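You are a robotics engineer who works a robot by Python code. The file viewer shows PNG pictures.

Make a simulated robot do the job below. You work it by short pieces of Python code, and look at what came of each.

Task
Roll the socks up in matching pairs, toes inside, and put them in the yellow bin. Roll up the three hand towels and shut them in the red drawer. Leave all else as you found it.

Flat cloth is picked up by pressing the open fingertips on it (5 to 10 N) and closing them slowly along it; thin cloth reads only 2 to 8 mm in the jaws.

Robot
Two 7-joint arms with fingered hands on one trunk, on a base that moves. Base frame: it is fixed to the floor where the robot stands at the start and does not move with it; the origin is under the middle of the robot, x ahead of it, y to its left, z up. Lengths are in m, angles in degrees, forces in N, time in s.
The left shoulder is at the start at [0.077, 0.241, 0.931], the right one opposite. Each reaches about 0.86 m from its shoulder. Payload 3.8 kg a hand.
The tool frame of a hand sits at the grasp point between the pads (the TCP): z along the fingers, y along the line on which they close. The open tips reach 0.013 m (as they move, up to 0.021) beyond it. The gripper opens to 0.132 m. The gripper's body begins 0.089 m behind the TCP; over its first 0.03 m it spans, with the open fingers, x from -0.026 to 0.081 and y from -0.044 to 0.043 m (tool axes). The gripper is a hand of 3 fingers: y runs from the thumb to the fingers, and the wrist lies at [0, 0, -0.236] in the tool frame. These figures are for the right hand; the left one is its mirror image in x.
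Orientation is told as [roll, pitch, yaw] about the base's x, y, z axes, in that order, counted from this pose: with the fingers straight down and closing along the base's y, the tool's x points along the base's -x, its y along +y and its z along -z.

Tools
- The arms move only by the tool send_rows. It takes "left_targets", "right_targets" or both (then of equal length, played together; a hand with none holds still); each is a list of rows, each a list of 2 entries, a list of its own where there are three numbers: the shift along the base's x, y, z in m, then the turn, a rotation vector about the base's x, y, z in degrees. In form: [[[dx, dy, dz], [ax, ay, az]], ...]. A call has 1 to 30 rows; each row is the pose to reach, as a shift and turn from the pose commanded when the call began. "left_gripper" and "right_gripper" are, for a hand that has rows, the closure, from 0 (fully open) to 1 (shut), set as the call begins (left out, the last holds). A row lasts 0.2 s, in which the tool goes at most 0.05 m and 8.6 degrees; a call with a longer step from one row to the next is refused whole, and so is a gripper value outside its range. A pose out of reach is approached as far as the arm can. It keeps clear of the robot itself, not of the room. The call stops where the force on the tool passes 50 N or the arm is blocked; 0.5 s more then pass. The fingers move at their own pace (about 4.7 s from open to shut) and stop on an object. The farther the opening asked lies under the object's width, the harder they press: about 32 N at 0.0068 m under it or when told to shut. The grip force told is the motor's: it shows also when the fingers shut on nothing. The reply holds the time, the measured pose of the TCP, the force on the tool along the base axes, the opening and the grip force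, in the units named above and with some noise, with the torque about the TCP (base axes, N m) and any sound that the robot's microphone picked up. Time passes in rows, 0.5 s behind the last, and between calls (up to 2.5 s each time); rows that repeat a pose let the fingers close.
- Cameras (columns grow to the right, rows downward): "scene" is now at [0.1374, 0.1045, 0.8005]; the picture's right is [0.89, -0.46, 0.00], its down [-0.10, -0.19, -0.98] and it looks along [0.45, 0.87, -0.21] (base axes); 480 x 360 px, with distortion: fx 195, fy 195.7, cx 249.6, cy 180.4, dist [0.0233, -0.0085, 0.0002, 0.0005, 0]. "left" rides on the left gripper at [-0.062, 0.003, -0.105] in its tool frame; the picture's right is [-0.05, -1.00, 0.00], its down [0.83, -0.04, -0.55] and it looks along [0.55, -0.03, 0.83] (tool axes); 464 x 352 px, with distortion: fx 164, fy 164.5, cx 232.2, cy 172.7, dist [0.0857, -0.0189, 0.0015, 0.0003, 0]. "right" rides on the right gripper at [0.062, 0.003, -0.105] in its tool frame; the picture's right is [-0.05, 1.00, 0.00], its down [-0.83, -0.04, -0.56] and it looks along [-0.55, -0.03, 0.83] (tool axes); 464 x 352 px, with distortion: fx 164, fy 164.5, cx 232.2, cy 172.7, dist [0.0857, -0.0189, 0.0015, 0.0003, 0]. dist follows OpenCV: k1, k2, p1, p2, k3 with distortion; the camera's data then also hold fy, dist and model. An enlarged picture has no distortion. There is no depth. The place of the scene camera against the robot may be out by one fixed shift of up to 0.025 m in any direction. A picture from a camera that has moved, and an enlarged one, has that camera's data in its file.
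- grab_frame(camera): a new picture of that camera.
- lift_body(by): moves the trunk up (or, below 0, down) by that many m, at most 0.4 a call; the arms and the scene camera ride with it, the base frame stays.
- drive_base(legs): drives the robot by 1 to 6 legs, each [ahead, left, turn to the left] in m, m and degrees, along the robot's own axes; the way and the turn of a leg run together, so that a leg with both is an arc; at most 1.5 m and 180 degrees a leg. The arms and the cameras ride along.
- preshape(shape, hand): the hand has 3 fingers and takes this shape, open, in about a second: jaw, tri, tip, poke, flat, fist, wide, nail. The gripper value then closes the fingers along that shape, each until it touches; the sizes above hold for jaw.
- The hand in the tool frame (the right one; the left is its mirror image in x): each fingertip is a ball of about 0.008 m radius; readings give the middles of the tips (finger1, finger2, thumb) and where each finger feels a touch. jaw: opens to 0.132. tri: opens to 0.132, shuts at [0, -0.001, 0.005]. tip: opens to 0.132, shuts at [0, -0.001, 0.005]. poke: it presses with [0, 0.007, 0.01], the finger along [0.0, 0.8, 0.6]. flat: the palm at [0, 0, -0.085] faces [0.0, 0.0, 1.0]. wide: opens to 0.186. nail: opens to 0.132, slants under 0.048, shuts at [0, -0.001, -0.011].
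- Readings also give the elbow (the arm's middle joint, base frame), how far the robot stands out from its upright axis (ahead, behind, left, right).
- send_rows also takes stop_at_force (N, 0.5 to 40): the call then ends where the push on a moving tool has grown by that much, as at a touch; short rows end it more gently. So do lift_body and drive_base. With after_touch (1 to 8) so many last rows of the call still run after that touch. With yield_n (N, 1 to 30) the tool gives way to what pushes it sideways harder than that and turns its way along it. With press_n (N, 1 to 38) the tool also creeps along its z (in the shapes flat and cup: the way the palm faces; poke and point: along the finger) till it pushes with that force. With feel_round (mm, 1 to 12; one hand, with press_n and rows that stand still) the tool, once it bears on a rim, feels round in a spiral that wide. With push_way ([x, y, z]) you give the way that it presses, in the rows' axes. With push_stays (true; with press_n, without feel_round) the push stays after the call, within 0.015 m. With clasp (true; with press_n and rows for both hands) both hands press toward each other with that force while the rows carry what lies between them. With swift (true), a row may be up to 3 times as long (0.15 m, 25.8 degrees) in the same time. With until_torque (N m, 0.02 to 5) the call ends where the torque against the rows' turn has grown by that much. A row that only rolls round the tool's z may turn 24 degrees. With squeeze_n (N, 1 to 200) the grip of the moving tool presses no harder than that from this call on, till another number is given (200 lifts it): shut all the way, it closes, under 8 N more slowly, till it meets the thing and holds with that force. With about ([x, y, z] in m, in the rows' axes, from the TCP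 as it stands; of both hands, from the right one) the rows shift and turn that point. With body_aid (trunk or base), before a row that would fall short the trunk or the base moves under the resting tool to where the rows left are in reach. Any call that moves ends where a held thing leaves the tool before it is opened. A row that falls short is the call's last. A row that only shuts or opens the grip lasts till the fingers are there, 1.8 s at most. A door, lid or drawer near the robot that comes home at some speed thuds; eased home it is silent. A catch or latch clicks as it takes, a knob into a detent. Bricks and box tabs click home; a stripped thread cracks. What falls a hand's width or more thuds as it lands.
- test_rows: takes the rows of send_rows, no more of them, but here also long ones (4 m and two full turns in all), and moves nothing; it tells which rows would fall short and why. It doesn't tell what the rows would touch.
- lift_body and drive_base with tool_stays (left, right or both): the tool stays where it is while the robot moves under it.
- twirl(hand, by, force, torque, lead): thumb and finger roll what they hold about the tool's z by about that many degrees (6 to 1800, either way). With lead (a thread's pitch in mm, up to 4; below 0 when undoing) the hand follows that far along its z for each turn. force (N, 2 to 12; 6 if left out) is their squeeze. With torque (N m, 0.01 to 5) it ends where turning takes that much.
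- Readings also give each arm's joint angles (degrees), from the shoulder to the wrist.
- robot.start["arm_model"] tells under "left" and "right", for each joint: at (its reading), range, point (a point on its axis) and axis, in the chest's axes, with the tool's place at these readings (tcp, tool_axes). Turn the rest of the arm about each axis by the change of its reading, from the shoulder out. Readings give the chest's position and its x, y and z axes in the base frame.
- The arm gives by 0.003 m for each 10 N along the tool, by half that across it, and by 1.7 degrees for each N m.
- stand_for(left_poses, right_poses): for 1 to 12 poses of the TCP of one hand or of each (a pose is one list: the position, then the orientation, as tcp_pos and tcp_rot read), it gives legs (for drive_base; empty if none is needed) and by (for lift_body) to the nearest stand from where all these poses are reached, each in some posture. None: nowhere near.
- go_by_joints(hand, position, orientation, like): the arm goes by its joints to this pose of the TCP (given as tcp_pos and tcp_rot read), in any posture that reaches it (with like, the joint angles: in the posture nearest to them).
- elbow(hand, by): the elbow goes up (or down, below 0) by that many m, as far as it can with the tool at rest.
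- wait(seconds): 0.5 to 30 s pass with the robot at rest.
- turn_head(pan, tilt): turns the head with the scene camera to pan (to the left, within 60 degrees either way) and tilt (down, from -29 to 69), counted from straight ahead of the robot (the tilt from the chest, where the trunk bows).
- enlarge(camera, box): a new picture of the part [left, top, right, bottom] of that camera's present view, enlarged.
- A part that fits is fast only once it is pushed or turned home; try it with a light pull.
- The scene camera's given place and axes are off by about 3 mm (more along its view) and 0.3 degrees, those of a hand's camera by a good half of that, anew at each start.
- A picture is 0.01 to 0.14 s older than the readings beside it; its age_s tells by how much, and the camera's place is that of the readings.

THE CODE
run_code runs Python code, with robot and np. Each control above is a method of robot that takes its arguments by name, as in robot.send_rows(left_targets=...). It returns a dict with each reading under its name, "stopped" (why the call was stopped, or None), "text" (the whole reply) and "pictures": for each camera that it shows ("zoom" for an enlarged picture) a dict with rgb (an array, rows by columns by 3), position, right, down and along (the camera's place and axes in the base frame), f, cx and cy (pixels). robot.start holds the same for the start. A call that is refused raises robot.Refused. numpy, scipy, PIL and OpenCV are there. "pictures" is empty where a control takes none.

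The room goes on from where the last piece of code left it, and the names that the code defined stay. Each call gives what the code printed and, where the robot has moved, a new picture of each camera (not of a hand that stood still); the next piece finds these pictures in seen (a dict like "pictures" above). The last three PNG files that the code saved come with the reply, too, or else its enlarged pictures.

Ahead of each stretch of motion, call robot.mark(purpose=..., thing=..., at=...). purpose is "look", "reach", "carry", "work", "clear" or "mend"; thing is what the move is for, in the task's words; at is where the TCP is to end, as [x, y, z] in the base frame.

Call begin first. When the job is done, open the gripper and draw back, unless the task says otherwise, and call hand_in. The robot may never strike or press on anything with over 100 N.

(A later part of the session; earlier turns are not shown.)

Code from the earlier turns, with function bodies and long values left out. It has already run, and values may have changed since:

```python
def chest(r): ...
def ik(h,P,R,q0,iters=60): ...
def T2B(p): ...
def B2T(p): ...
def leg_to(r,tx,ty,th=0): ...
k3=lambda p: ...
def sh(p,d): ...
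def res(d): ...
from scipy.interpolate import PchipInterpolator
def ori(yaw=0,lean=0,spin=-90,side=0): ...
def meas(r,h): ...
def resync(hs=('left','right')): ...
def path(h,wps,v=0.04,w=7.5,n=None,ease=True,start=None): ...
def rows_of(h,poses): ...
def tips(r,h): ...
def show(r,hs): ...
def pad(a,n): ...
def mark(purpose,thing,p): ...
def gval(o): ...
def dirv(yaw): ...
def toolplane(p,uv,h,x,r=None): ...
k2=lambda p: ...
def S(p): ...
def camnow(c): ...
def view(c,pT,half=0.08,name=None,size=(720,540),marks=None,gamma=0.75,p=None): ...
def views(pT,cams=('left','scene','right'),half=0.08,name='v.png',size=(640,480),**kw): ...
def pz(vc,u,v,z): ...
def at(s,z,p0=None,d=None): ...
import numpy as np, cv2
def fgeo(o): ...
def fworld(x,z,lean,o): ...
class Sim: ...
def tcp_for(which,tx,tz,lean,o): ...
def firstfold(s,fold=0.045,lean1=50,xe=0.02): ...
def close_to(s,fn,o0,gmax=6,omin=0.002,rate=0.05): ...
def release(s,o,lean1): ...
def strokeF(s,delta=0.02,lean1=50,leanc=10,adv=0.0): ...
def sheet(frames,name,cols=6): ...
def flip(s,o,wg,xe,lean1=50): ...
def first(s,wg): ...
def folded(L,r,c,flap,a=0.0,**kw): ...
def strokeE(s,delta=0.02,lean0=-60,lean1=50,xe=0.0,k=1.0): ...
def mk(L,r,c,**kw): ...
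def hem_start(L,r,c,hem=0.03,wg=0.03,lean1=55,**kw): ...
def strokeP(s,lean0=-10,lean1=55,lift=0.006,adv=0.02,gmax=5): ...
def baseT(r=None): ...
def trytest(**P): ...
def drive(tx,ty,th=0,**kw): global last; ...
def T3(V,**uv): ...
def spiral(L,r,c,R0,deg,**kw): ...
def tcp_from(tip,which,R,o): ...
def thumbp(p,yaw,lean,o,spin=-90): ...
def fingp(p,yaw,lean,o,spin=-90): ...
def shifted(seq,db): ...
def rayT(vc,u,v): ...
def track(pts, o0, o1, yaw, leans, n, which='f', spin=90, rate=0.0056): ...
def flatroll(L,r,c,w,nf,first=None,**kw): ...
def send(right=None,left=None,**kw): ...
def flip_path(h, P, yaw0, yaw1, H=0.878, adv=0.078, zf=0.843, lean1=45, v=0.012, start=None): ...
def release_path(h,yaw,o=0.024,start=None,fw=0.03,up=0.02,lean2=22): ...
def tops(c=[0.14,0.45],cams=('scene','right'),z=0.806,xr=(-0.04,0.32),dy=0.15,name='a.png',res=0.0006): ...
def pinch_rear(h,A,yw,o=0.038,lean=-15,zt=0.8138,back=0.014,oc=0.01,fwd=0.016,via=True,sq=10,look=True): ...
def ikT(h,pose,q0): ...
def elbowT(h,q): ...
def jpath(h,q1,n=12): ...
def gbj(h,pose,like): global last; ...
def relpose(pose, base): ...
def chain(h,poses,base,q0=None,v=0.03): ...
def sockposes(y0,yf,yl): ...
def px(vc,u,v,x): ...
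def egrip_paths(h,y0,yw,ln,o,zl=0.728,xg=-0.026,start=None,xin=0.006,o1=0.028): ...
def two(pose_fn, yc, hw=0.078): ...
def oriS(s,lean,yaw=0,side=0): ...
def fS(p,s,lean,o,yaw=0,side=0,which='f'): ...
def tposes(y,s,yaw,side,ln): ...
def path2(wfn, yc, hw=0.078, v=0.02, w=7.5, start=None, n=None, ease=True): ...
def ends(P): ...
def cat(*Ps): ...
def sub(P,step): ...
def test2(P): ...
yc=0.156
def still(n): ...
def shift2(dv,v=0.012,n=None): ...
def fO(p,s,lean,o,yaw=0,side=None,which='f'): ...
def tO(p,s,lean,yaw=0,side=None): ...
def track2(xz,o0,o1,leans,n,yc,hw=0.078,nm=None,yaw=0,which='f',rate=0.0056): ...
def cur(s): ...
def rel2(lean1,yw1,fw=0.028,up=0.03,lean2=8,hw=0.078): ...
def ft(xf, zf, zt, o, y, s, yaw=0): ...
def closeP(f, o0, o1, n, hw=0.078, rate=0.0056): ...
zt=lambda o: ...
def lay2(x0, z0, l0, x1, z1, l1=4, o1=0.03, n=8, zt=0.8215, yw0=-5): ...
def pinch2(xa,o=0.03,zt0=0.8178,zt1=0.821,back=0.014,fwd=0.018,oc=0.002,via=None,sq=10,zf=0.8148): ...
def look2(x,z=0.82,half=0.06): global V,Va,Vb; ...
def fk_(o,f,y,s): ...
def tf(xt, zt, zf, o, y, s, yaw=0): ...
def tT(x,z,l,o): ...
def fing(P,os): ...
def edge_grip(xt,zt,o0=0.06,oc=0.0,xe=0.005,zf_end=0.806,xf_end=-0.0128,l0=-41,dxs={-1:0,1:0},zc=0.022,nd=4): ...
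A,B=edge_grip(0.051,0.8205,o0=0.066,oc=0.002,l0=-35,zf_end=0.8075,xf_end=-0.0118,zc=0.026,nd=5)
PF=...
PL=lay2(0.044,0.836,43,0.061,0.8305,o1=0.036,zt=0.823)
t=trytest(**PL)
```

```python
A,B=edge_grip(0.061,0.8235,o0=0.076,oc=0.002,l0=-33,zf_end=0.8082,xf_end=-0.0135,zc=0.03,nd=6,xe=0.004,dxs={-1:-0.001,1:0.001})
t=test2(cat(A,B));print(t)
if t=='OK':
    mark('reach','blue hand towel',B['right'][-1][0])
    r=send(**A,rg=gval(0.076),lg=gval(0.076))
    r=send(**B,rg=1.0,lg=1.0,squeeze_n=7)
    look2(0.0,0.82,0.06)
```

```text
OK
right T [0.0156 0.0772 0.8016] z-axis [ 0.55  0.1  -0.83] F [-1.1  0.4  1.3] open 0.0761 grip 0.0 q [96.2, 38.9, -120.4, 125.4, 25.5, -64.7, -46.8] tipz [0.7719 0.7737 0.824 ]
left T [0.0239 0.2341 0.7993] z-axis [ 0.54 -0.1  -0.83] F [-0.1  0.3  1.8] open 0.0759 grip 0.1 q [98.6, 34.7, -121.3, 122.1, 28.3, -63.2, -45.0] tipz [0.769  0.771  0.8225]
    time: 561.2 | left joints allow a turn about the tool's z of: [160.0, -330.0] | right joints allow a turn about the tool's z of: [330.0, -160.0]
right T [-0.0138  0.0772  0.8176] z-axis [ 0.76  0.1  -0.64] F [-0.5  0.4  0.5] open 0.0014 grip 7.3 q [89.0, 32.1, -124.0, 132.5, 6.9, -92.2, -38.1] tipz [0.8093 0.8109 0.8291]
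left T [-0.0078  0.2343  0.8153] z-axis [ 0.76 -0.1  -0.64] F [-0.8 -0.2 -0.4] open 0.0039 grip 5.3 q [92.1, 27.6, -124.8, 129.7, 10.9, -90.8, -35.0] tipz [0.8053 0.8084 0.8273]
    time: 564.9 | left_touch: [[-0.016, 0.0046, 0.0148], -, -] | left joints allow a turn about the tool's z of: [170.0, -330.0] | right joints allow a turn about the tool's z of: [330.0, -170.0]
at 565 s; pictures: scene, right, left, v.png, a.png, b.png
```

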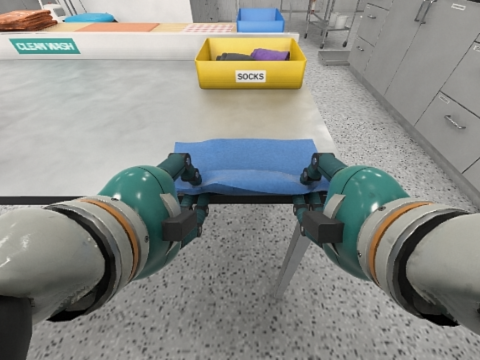

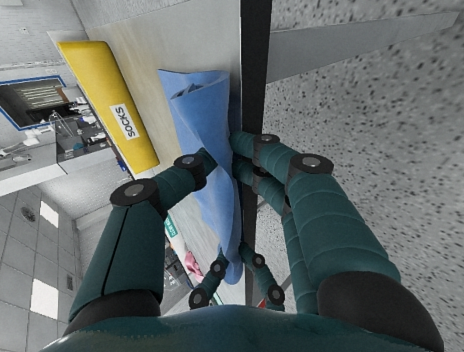

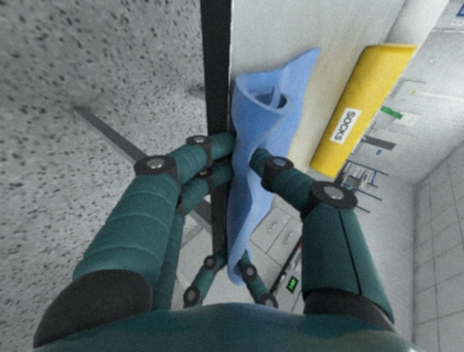

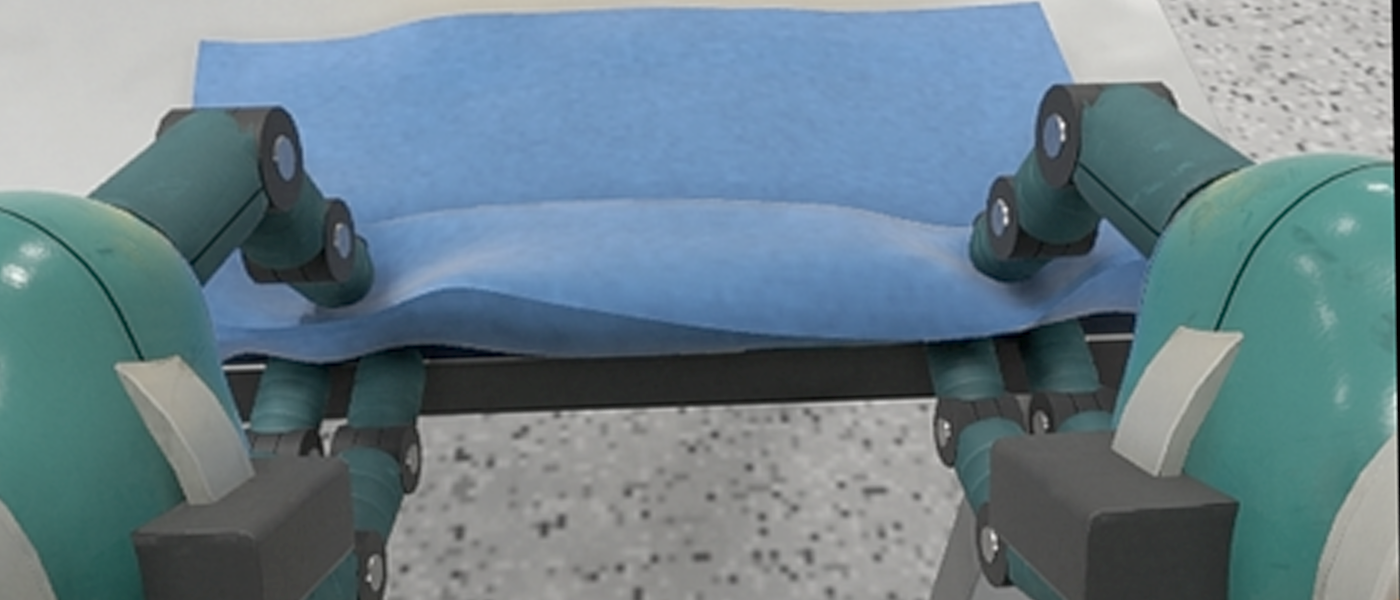

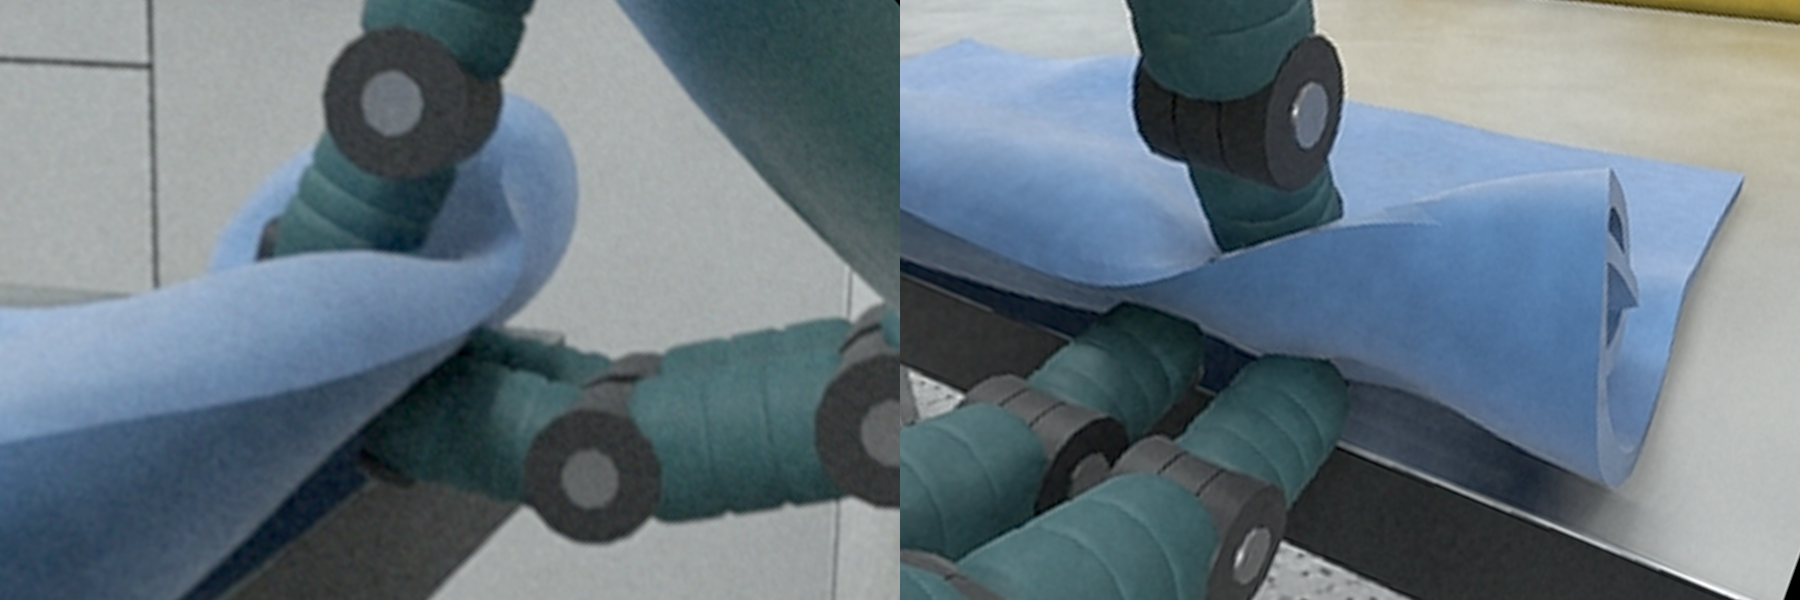

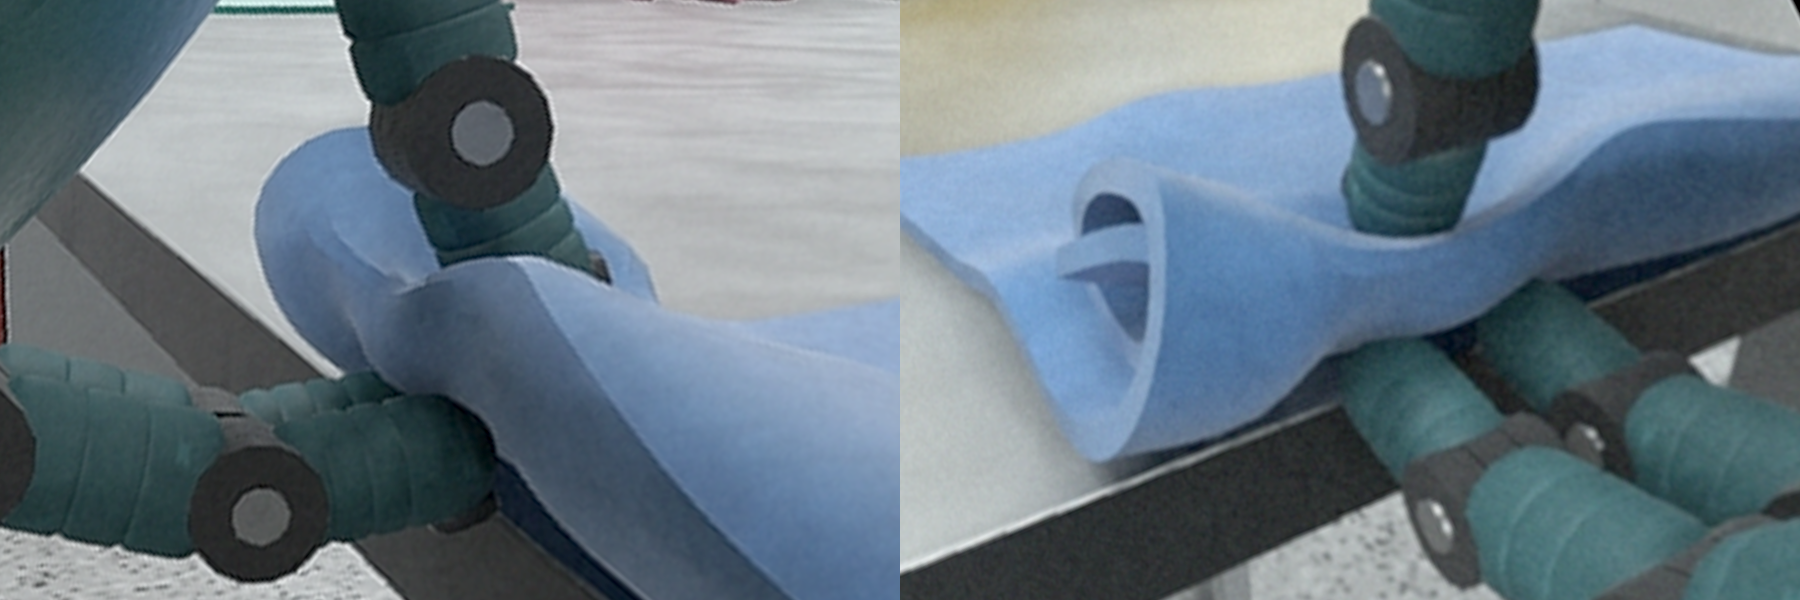

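```python
PF=path2(lambda y,s:[tO([-0.006,y,0.834],s,-38),tO([0.009,y,0.849],s,-10),tO([0.029,y,0.853],s,18,-2),tO([0.047,y,0.847],s,36,-4),tO([0.057,y,0.839],s,42,-5)],yc,v=0.013,w=8)
t=trytest(**PF);print(t,len(PF['right']))
if t=='OK':
    mark('work','blue hand towel',PF['right'][-1][0])
    r=send(**PF)
    look2(0.05,0.825,0.06)
```

```text
OK 13
right T [0.054  0.0779 0.8389] z-axis [-0.65  0.16 -0.74] F [-1.2  1.3  1.2] open 0.0009 grip 7.0 q [88.4, 22.0, -103.7, 38.7, 139.0, -96.4, -146.8] tipz [0.8374 0.8402 0.8276]
left T [0.0597 0.2341 0.8368] z-axis [-0.66 -0.16 -0.74] F [ 0.4 -0.  -0.2] open 0.003 grip 7.4 q [87.7, 16.8, -103.1, 30.3, 138.7, -99.3, -148.6] tipz [0.8357 0.8371 0.8234]
    time: 568.1 | left joints allow a turn about the tool's z of: [20.0, -320.0] | right joints allow a turn about the tool's z of: [320.0, -30.0]
at 568 s; pictures: scene, right, left, v.png, a.png, b.png
```

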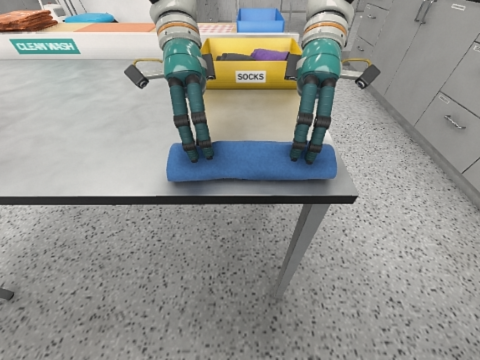

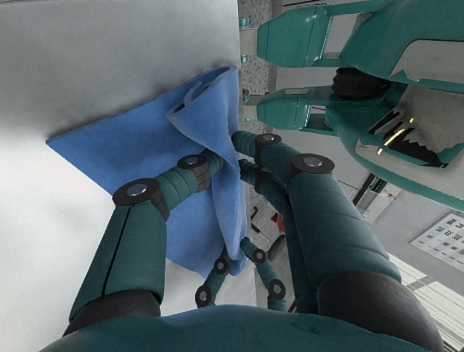

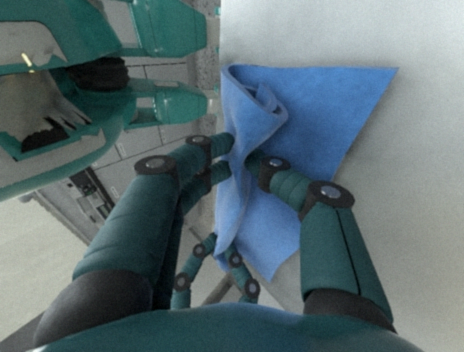

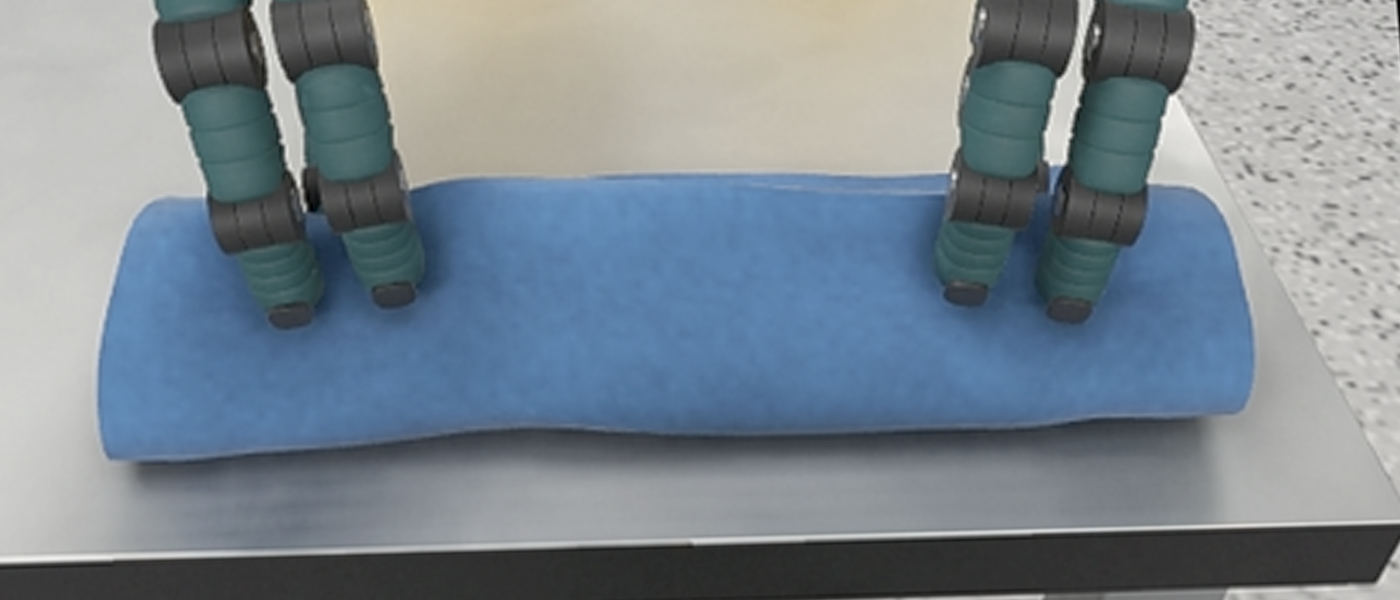

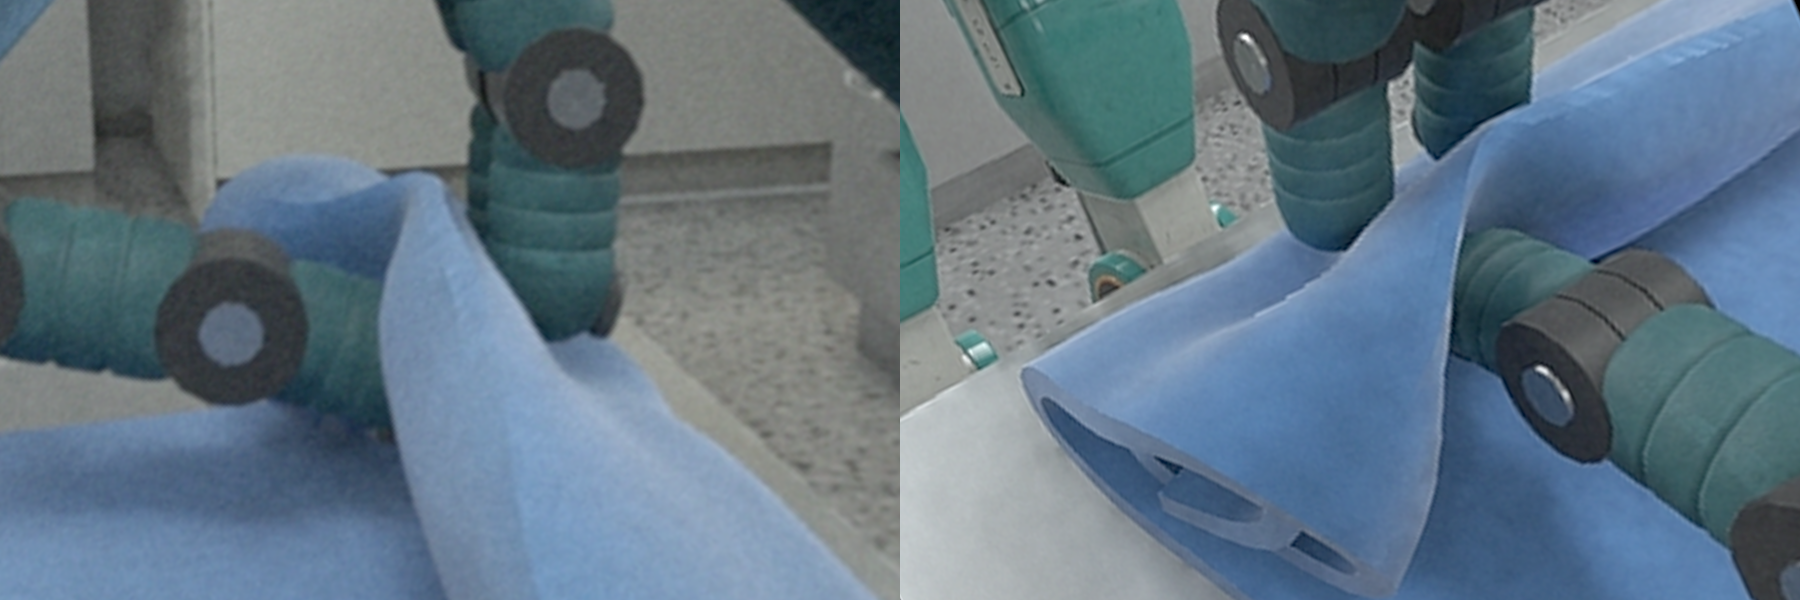

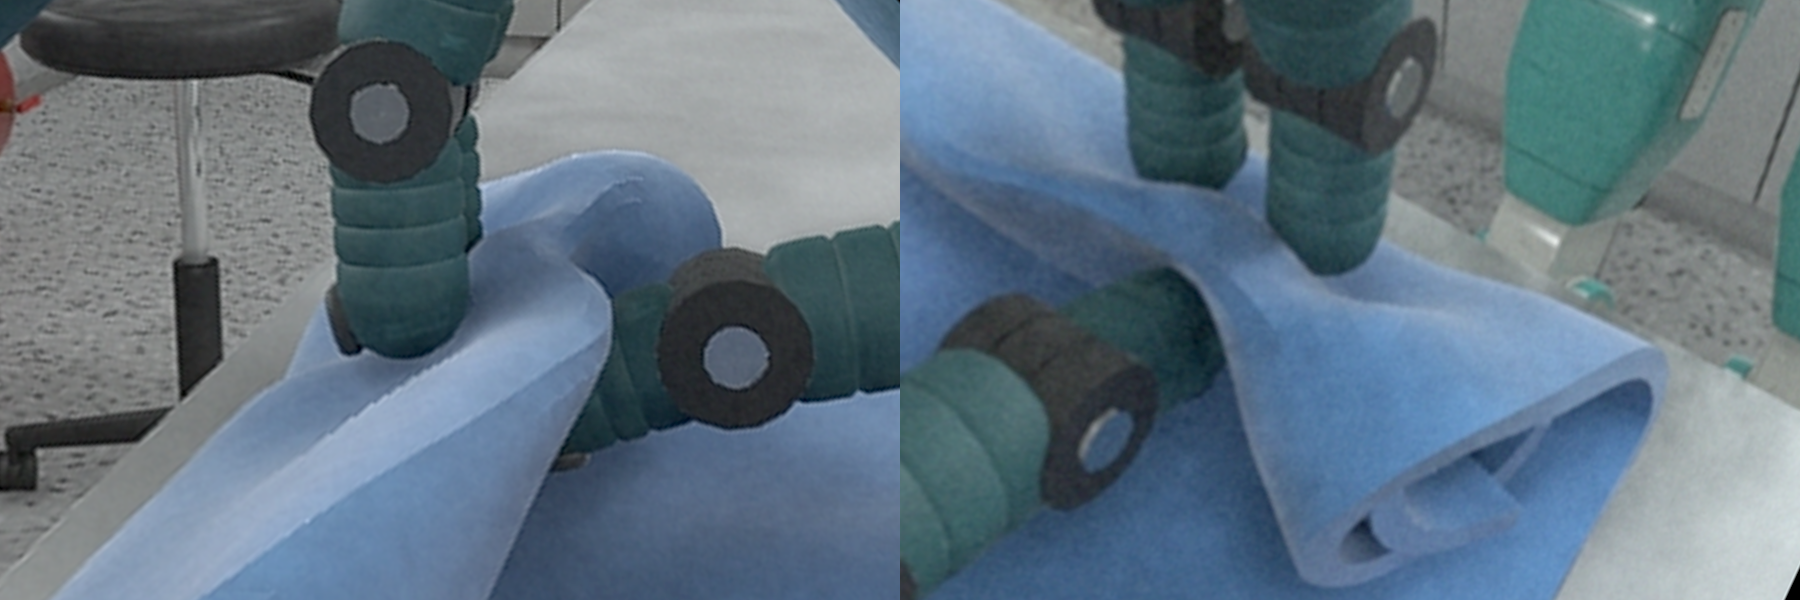

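```python
PL=lay2(0.049,0.839,42,0.069,0.835,o1=0.04,zt=0.824,n=9)
t=trytest(**PL);print(t)
if t=='OK':
    r=send(**PL,rg=gval(0.04),lg=gval(0.04))
    if r['right_opening']>0.037 and r['left_opening']>0.037:
        PU=path2(lambda y,s:[fO([0.067,y,0.862],s,-3,0.04)],yc,v=0.012)
        r=send(**PU)
    look2(0.06,0.82,0.06)
    tops([0.12,0.156],('right','left'),z=0.818,xr=(-0.03,0.22),dy=0.16,name='v.png',res=0.0004)
```

```text
OK
right T [0.0942 0.0772 0.8376] z-axis [-0.07  0.1  -0.99] F [-1.4  0.8  0.9] open 0.0398 grip 0.0 q [102.7, 38.6, -113.0, 84.2, 114.8, -52.1, -126.1] tipz [0.8327 0.8351 0.8317]
left T [0.1009 0.2345 0.835 ] z-axis [-0.07 -0.1  -0.99] F [0.2 0.  0. ] open 0.0414 grip 0.0 q [100.5, 36.3, -109.4, 80.9, 112.8, -54.8, -125.4] tipz [0.8306 0.8333 0.8294]
    time: 570.3 | left joints allow a turn about the tool's z of: [50.0, -320.0] | right joints allow a turn about the tool's z of: [320.0, -50.0]
right T [0.0911 0.0765 0.8674] z-axis [ 0.05  0.1  -0.99] F [-1.   0.6  0.1] open 0.0398 grip 0.0 q [109.3, 42.0, -116.7, 94.6, 107.7, -45.7, -116.4] tipz [0.859  0.8615 0.8649]
left T [0.0974 0.235  0.8649] z-axis [ 0.05 -0.1  -0.99] F [ 0.1  0.4 -0.2] open 0.0412 grip 0.0 q [106.0, 40.3, -111.5, 91.6, 105.1, -49.7, -115.4] tipz [0.8572 0.8598 0.8629]
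    time: 571.5 | left joints allow a turn about the tool's z of: [60.0, -320.0] | right joints allow a turn about the tool's z of: [320.0, -60.0]
at 572 s; pictures: scene, right, left, a.png, b.png, v.png
```

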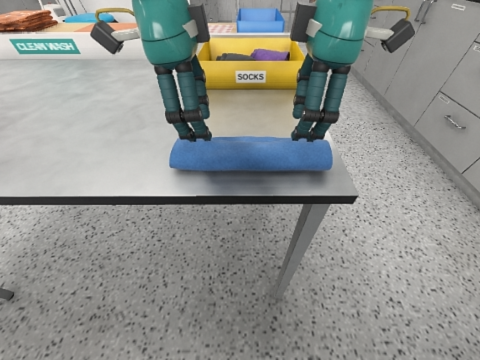

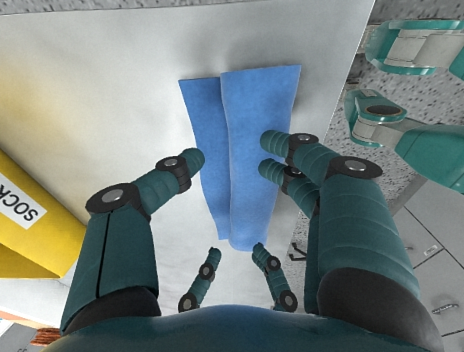

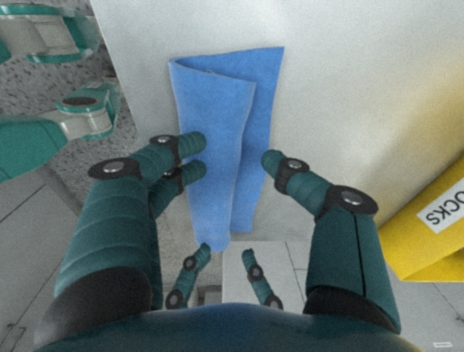

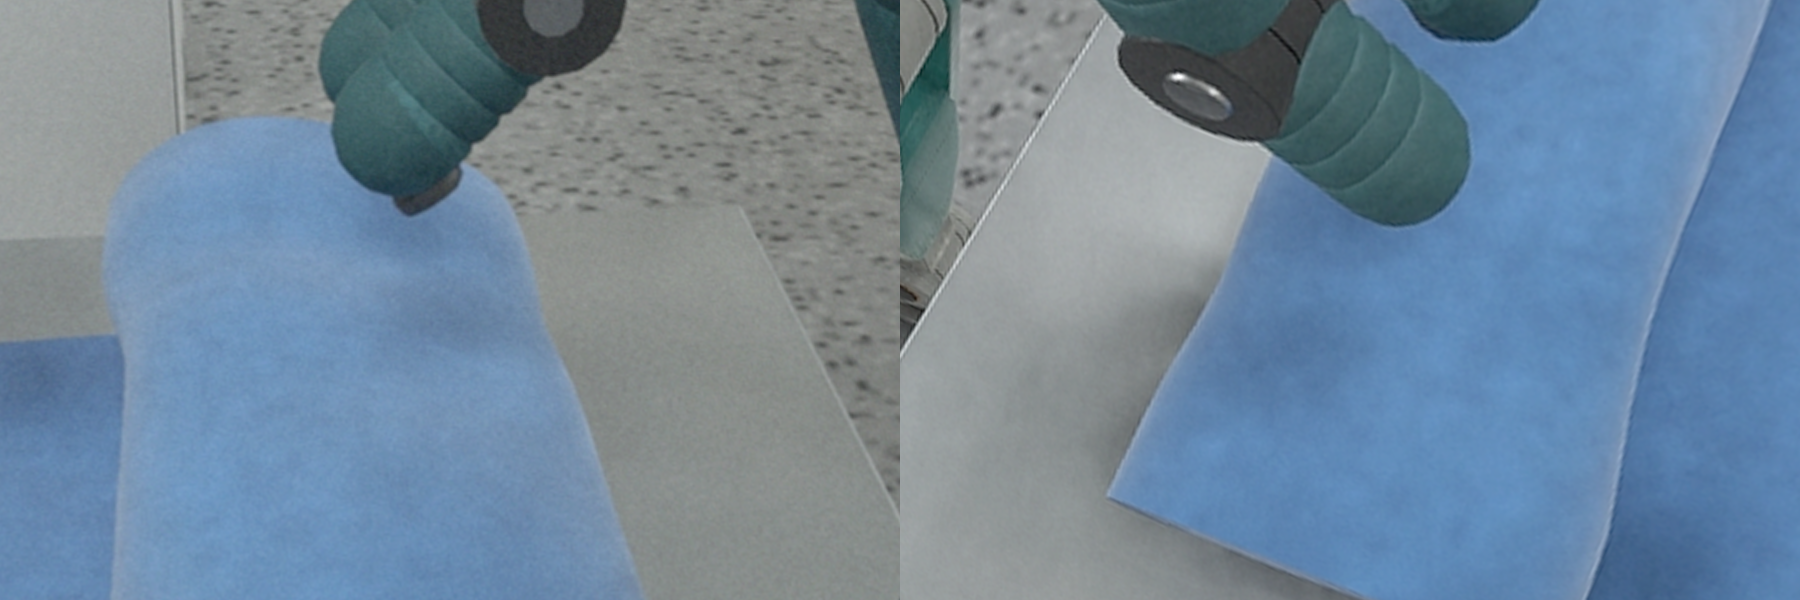

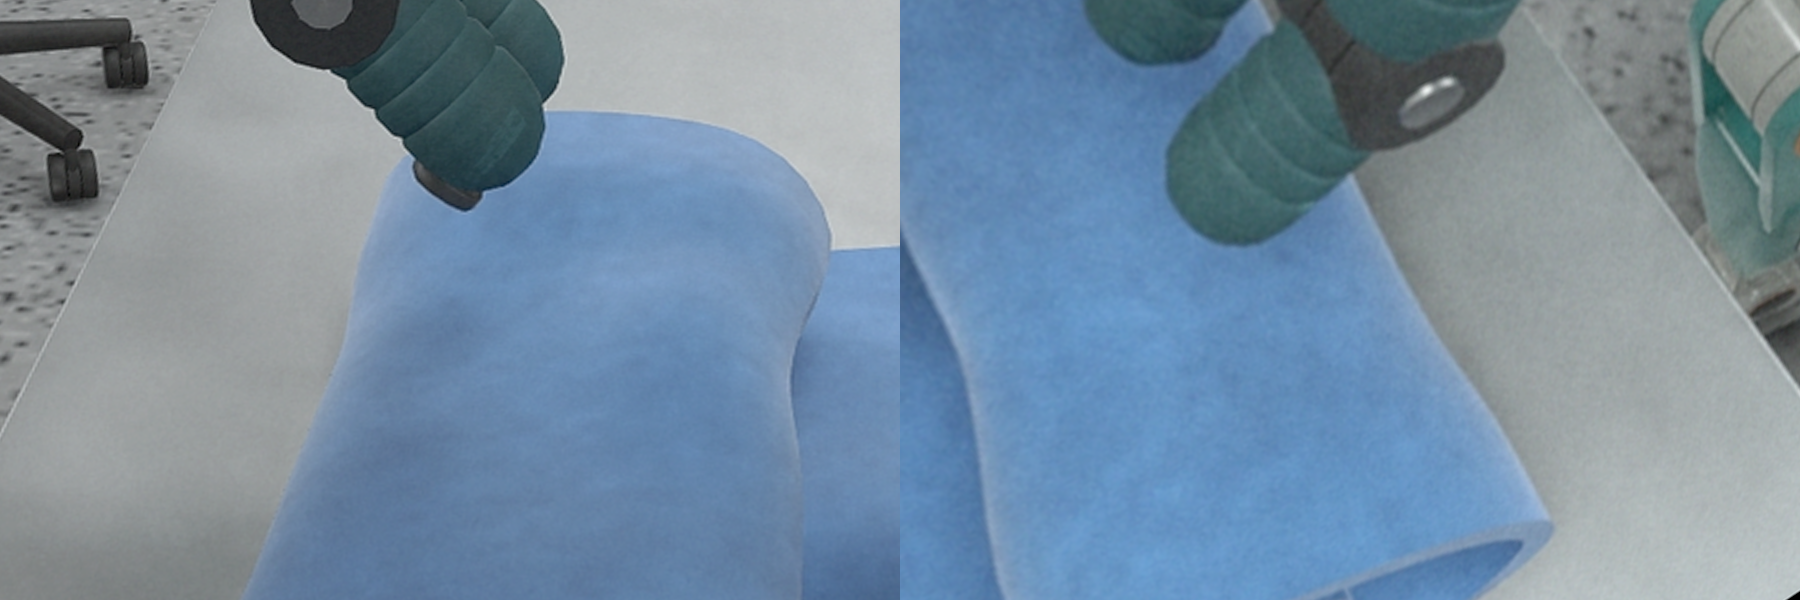

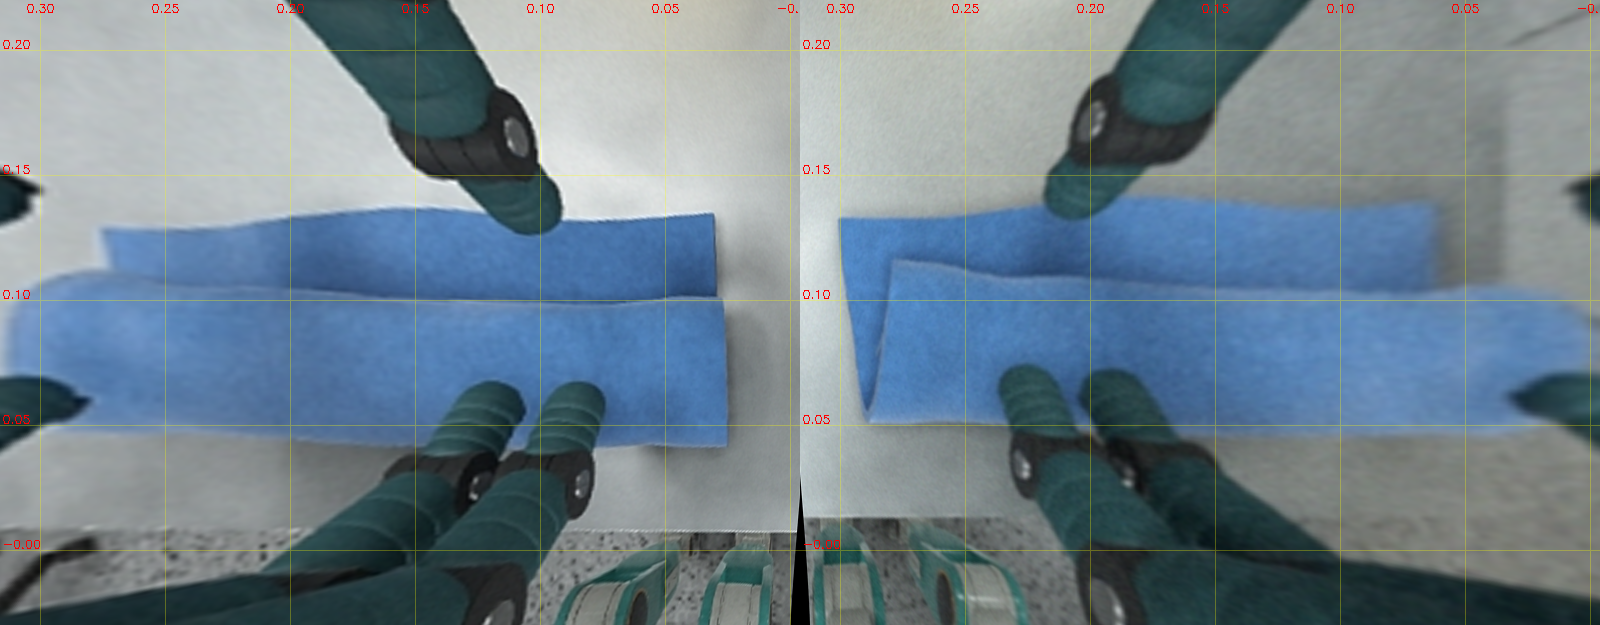

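```python
A,B=edge_grip(0.073,0.827,o0=0.086,oc=0.005,l0=-29,zf_end=0.8088,xf_end=-0.014,zc=0.034,nd=7,xe=0.005,dxs={-1:-0.002,1:0.003})
t=test2(cat(A,B));print(t)
fing(A['left'],[min(0.086,0.04+0.0056*(i+1)) for i in range(len(A['right']))])
if t=='OK':
    mark('reach','blue hand towel',B['right'][-1][0])
    r=send(**A,rg=gval(0.086),lg=gval(0.086))
    r=send(**B,rg=1.0,lg=1.0,squeeze_n=7)
    look2(0.0,0.82,0.06)
```

```text
OK
[0.058 0.234 0.862] [0.12  0.234 0.868]
[0.038 0.234 0.865] [0.106 0.234 0.875]
[0.022 0.234 0.864] [0.094 0.234 0.879]
[0.008 0.234 0.86 ] [0.085 0.234 0.879]
[-0.006  0.234  0.845] [0.076 0.234 0.867]
[-0.011  0.234  0.826] [0.075 0.234 0.853]
[-0.011  0.234  0.804] [0.077 0.234 0.844]
[-0.011  0.234  0.784] [0.079 0.234 0.832]
[-0.01   0.234  0.775] [0.079 0.234 0.826]
right T [0.0211 0.0775 0.8052] z-axis [ 0.48  0.11 -0.87] F [-0.9  0.4  1.5] open 0.0853 grip 0.1 q [102.0, 38.4, -123.7, 123.4, 31.6, -56.0, -46.7] tipz [0.7752 0.7765 0.8275]
left T [0.0321 0.2337 0.8055] z-axis [ 0.48 -0.11 -0.87] F [0.2 0.2 0.9] open 0.0839 grip 0.0 q [100.6, 36.8, -120.3, 120.3, 34.6, -56.9, -49.6] tipz [0.7755 0.7778 0.8281]
    time: 573.9 | left joints allow a turn about the tool's z of: [160.0, -330.0] | right joints allow a turn about the tool's z of: [330.0, -160.0]
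right T [-0.0133  0.077   0.8191] z-axis [ 0.76  0.1  -0.64] F [-0.8  0.5  0.7] open 0.0002 grip 6.9 q [92.7, 29.7, -126.9, 132.6, 9.0, -91.6, -33.9] tipz [0.8096 0.811  0.8286]
left T [-0.0072  0.2338  0.8189] z-axis [ 0.76 -0.11 -0.64] F [ 0.5 -0.1 -0.5] open 0.0232 grip 0.1 q [92.9, 27.7, -124.8, 130.3, 11.2, -91.0, -34.7] tipz [0.8143 0.8166 0.8469]
    time: 577.8 | left joints allow a turn about the tool's z of: [170.0, -330.0] | right joints allow a turn about the tool's z of: [330.0, -170.0]
at 579 s; pictures: scene, right, left, v.png, a.png, b.png
```

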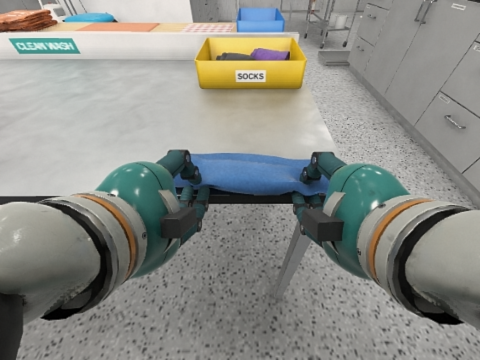

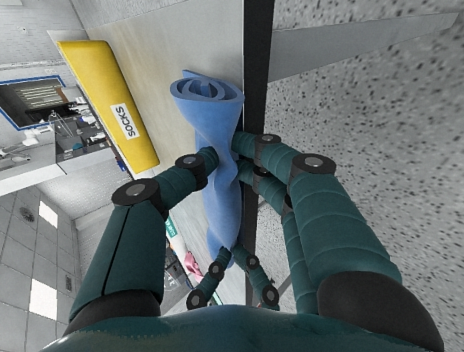

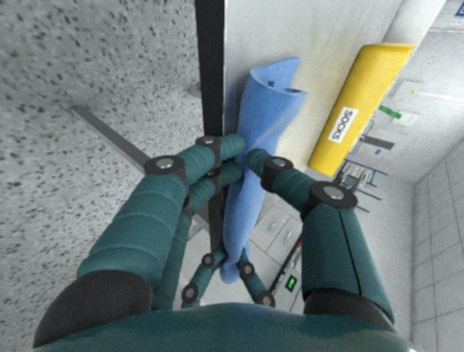

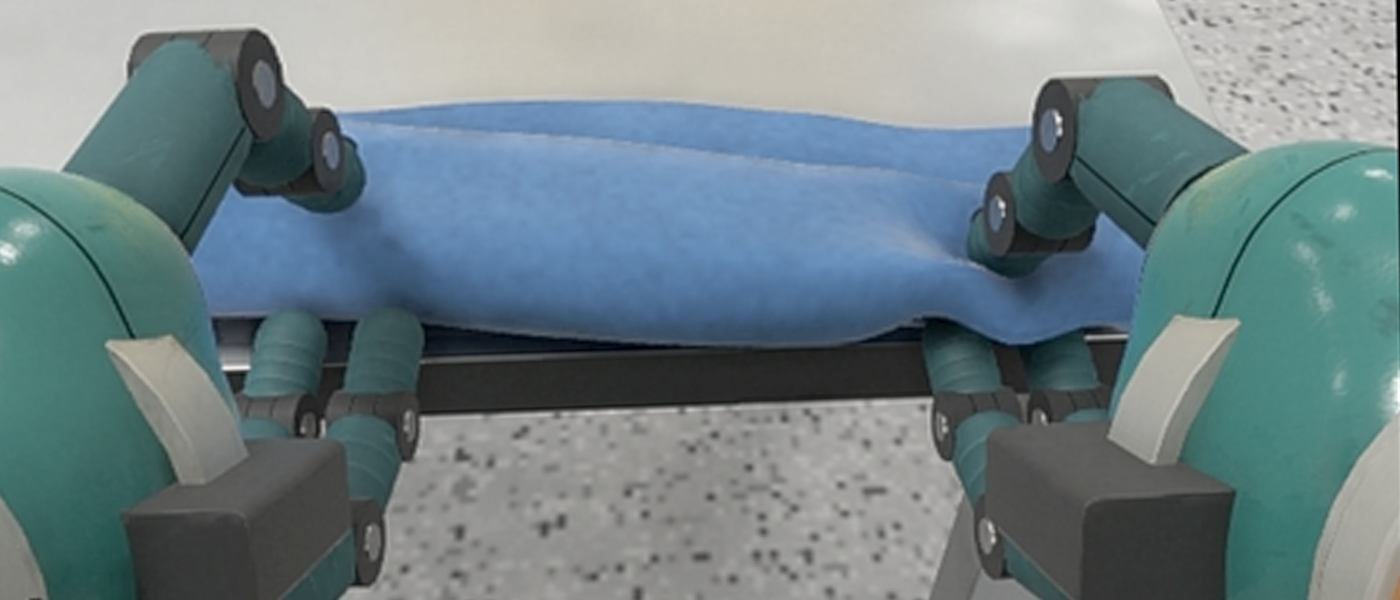

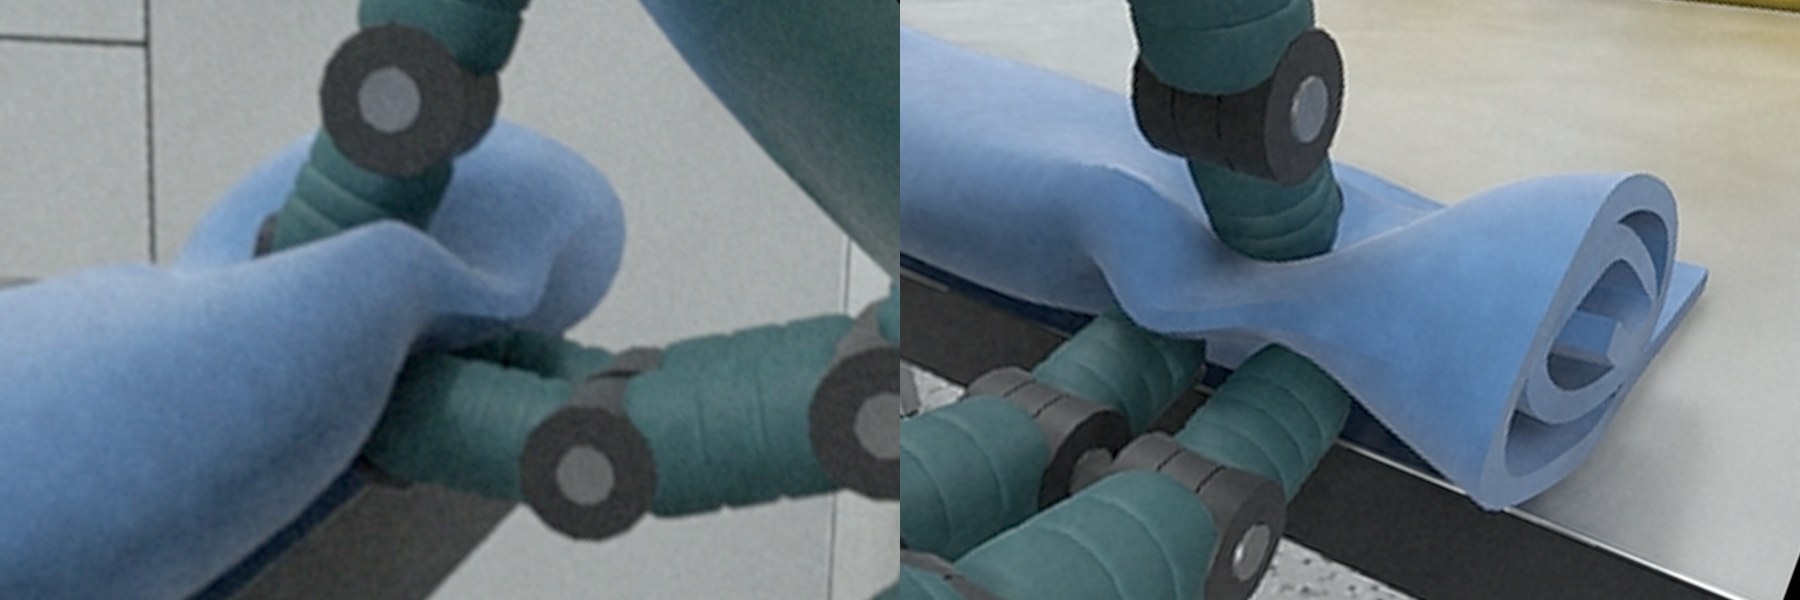

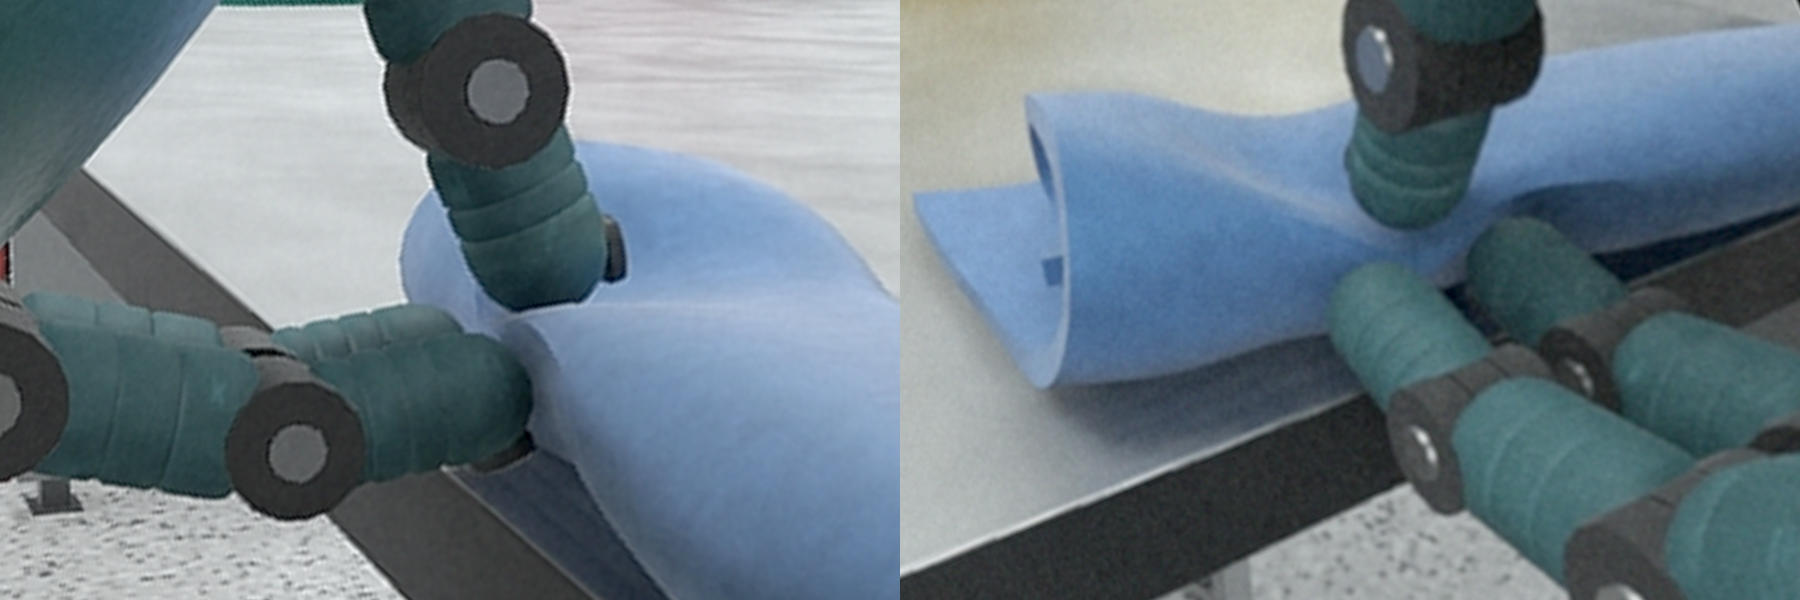

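```python
g=robot.grab_frame(camera='left');print([k for k in g.keys()]);print(g['text'][:1500])
```

```text
['stopped', 'text', 'taken', 'pictures']
taken
at 579 s; pictures: none, as the robot has not moved
```

```python
mark('mend','blue hand towel',[-0.008,0.234,0.818])
yl=0.234;o=0.042
A=path('left',[fO([-0.019,yl,0.812],1,-50,0.03),fO([0.022,yl,0.849],1,-44,o,which='t')],n=7)
r=send(left=A,lg=gval(o));print(tips(r,'left').round(4))
Vb=views([0.015,0.25,0.825],('right','left'),half=0.06,name='b.png',size=(900,600))
```

```text
left T [0.0012 0.2339 0.8303] z-axis [ 0.69 -0.1  -0.71] F [ 0.7  0.1 -0.2] open 0.0428 grip 0.1 q [96.7, 32.3, -121.7, 131.2, 18.0, -82.3, -38.0] tipz [0.8054 0.8074 0.8485]
    time: 581.2 | left joints allow a turn about the tool's z of: [170.0, -320.0]
[[-0.0149  0.2449  0.8054]
 [-0.0168  0.2221  0.8074]
 [ 0.0254  0.2328  0.8485]]
at 581 s; pictures: scene, left, b.png
```

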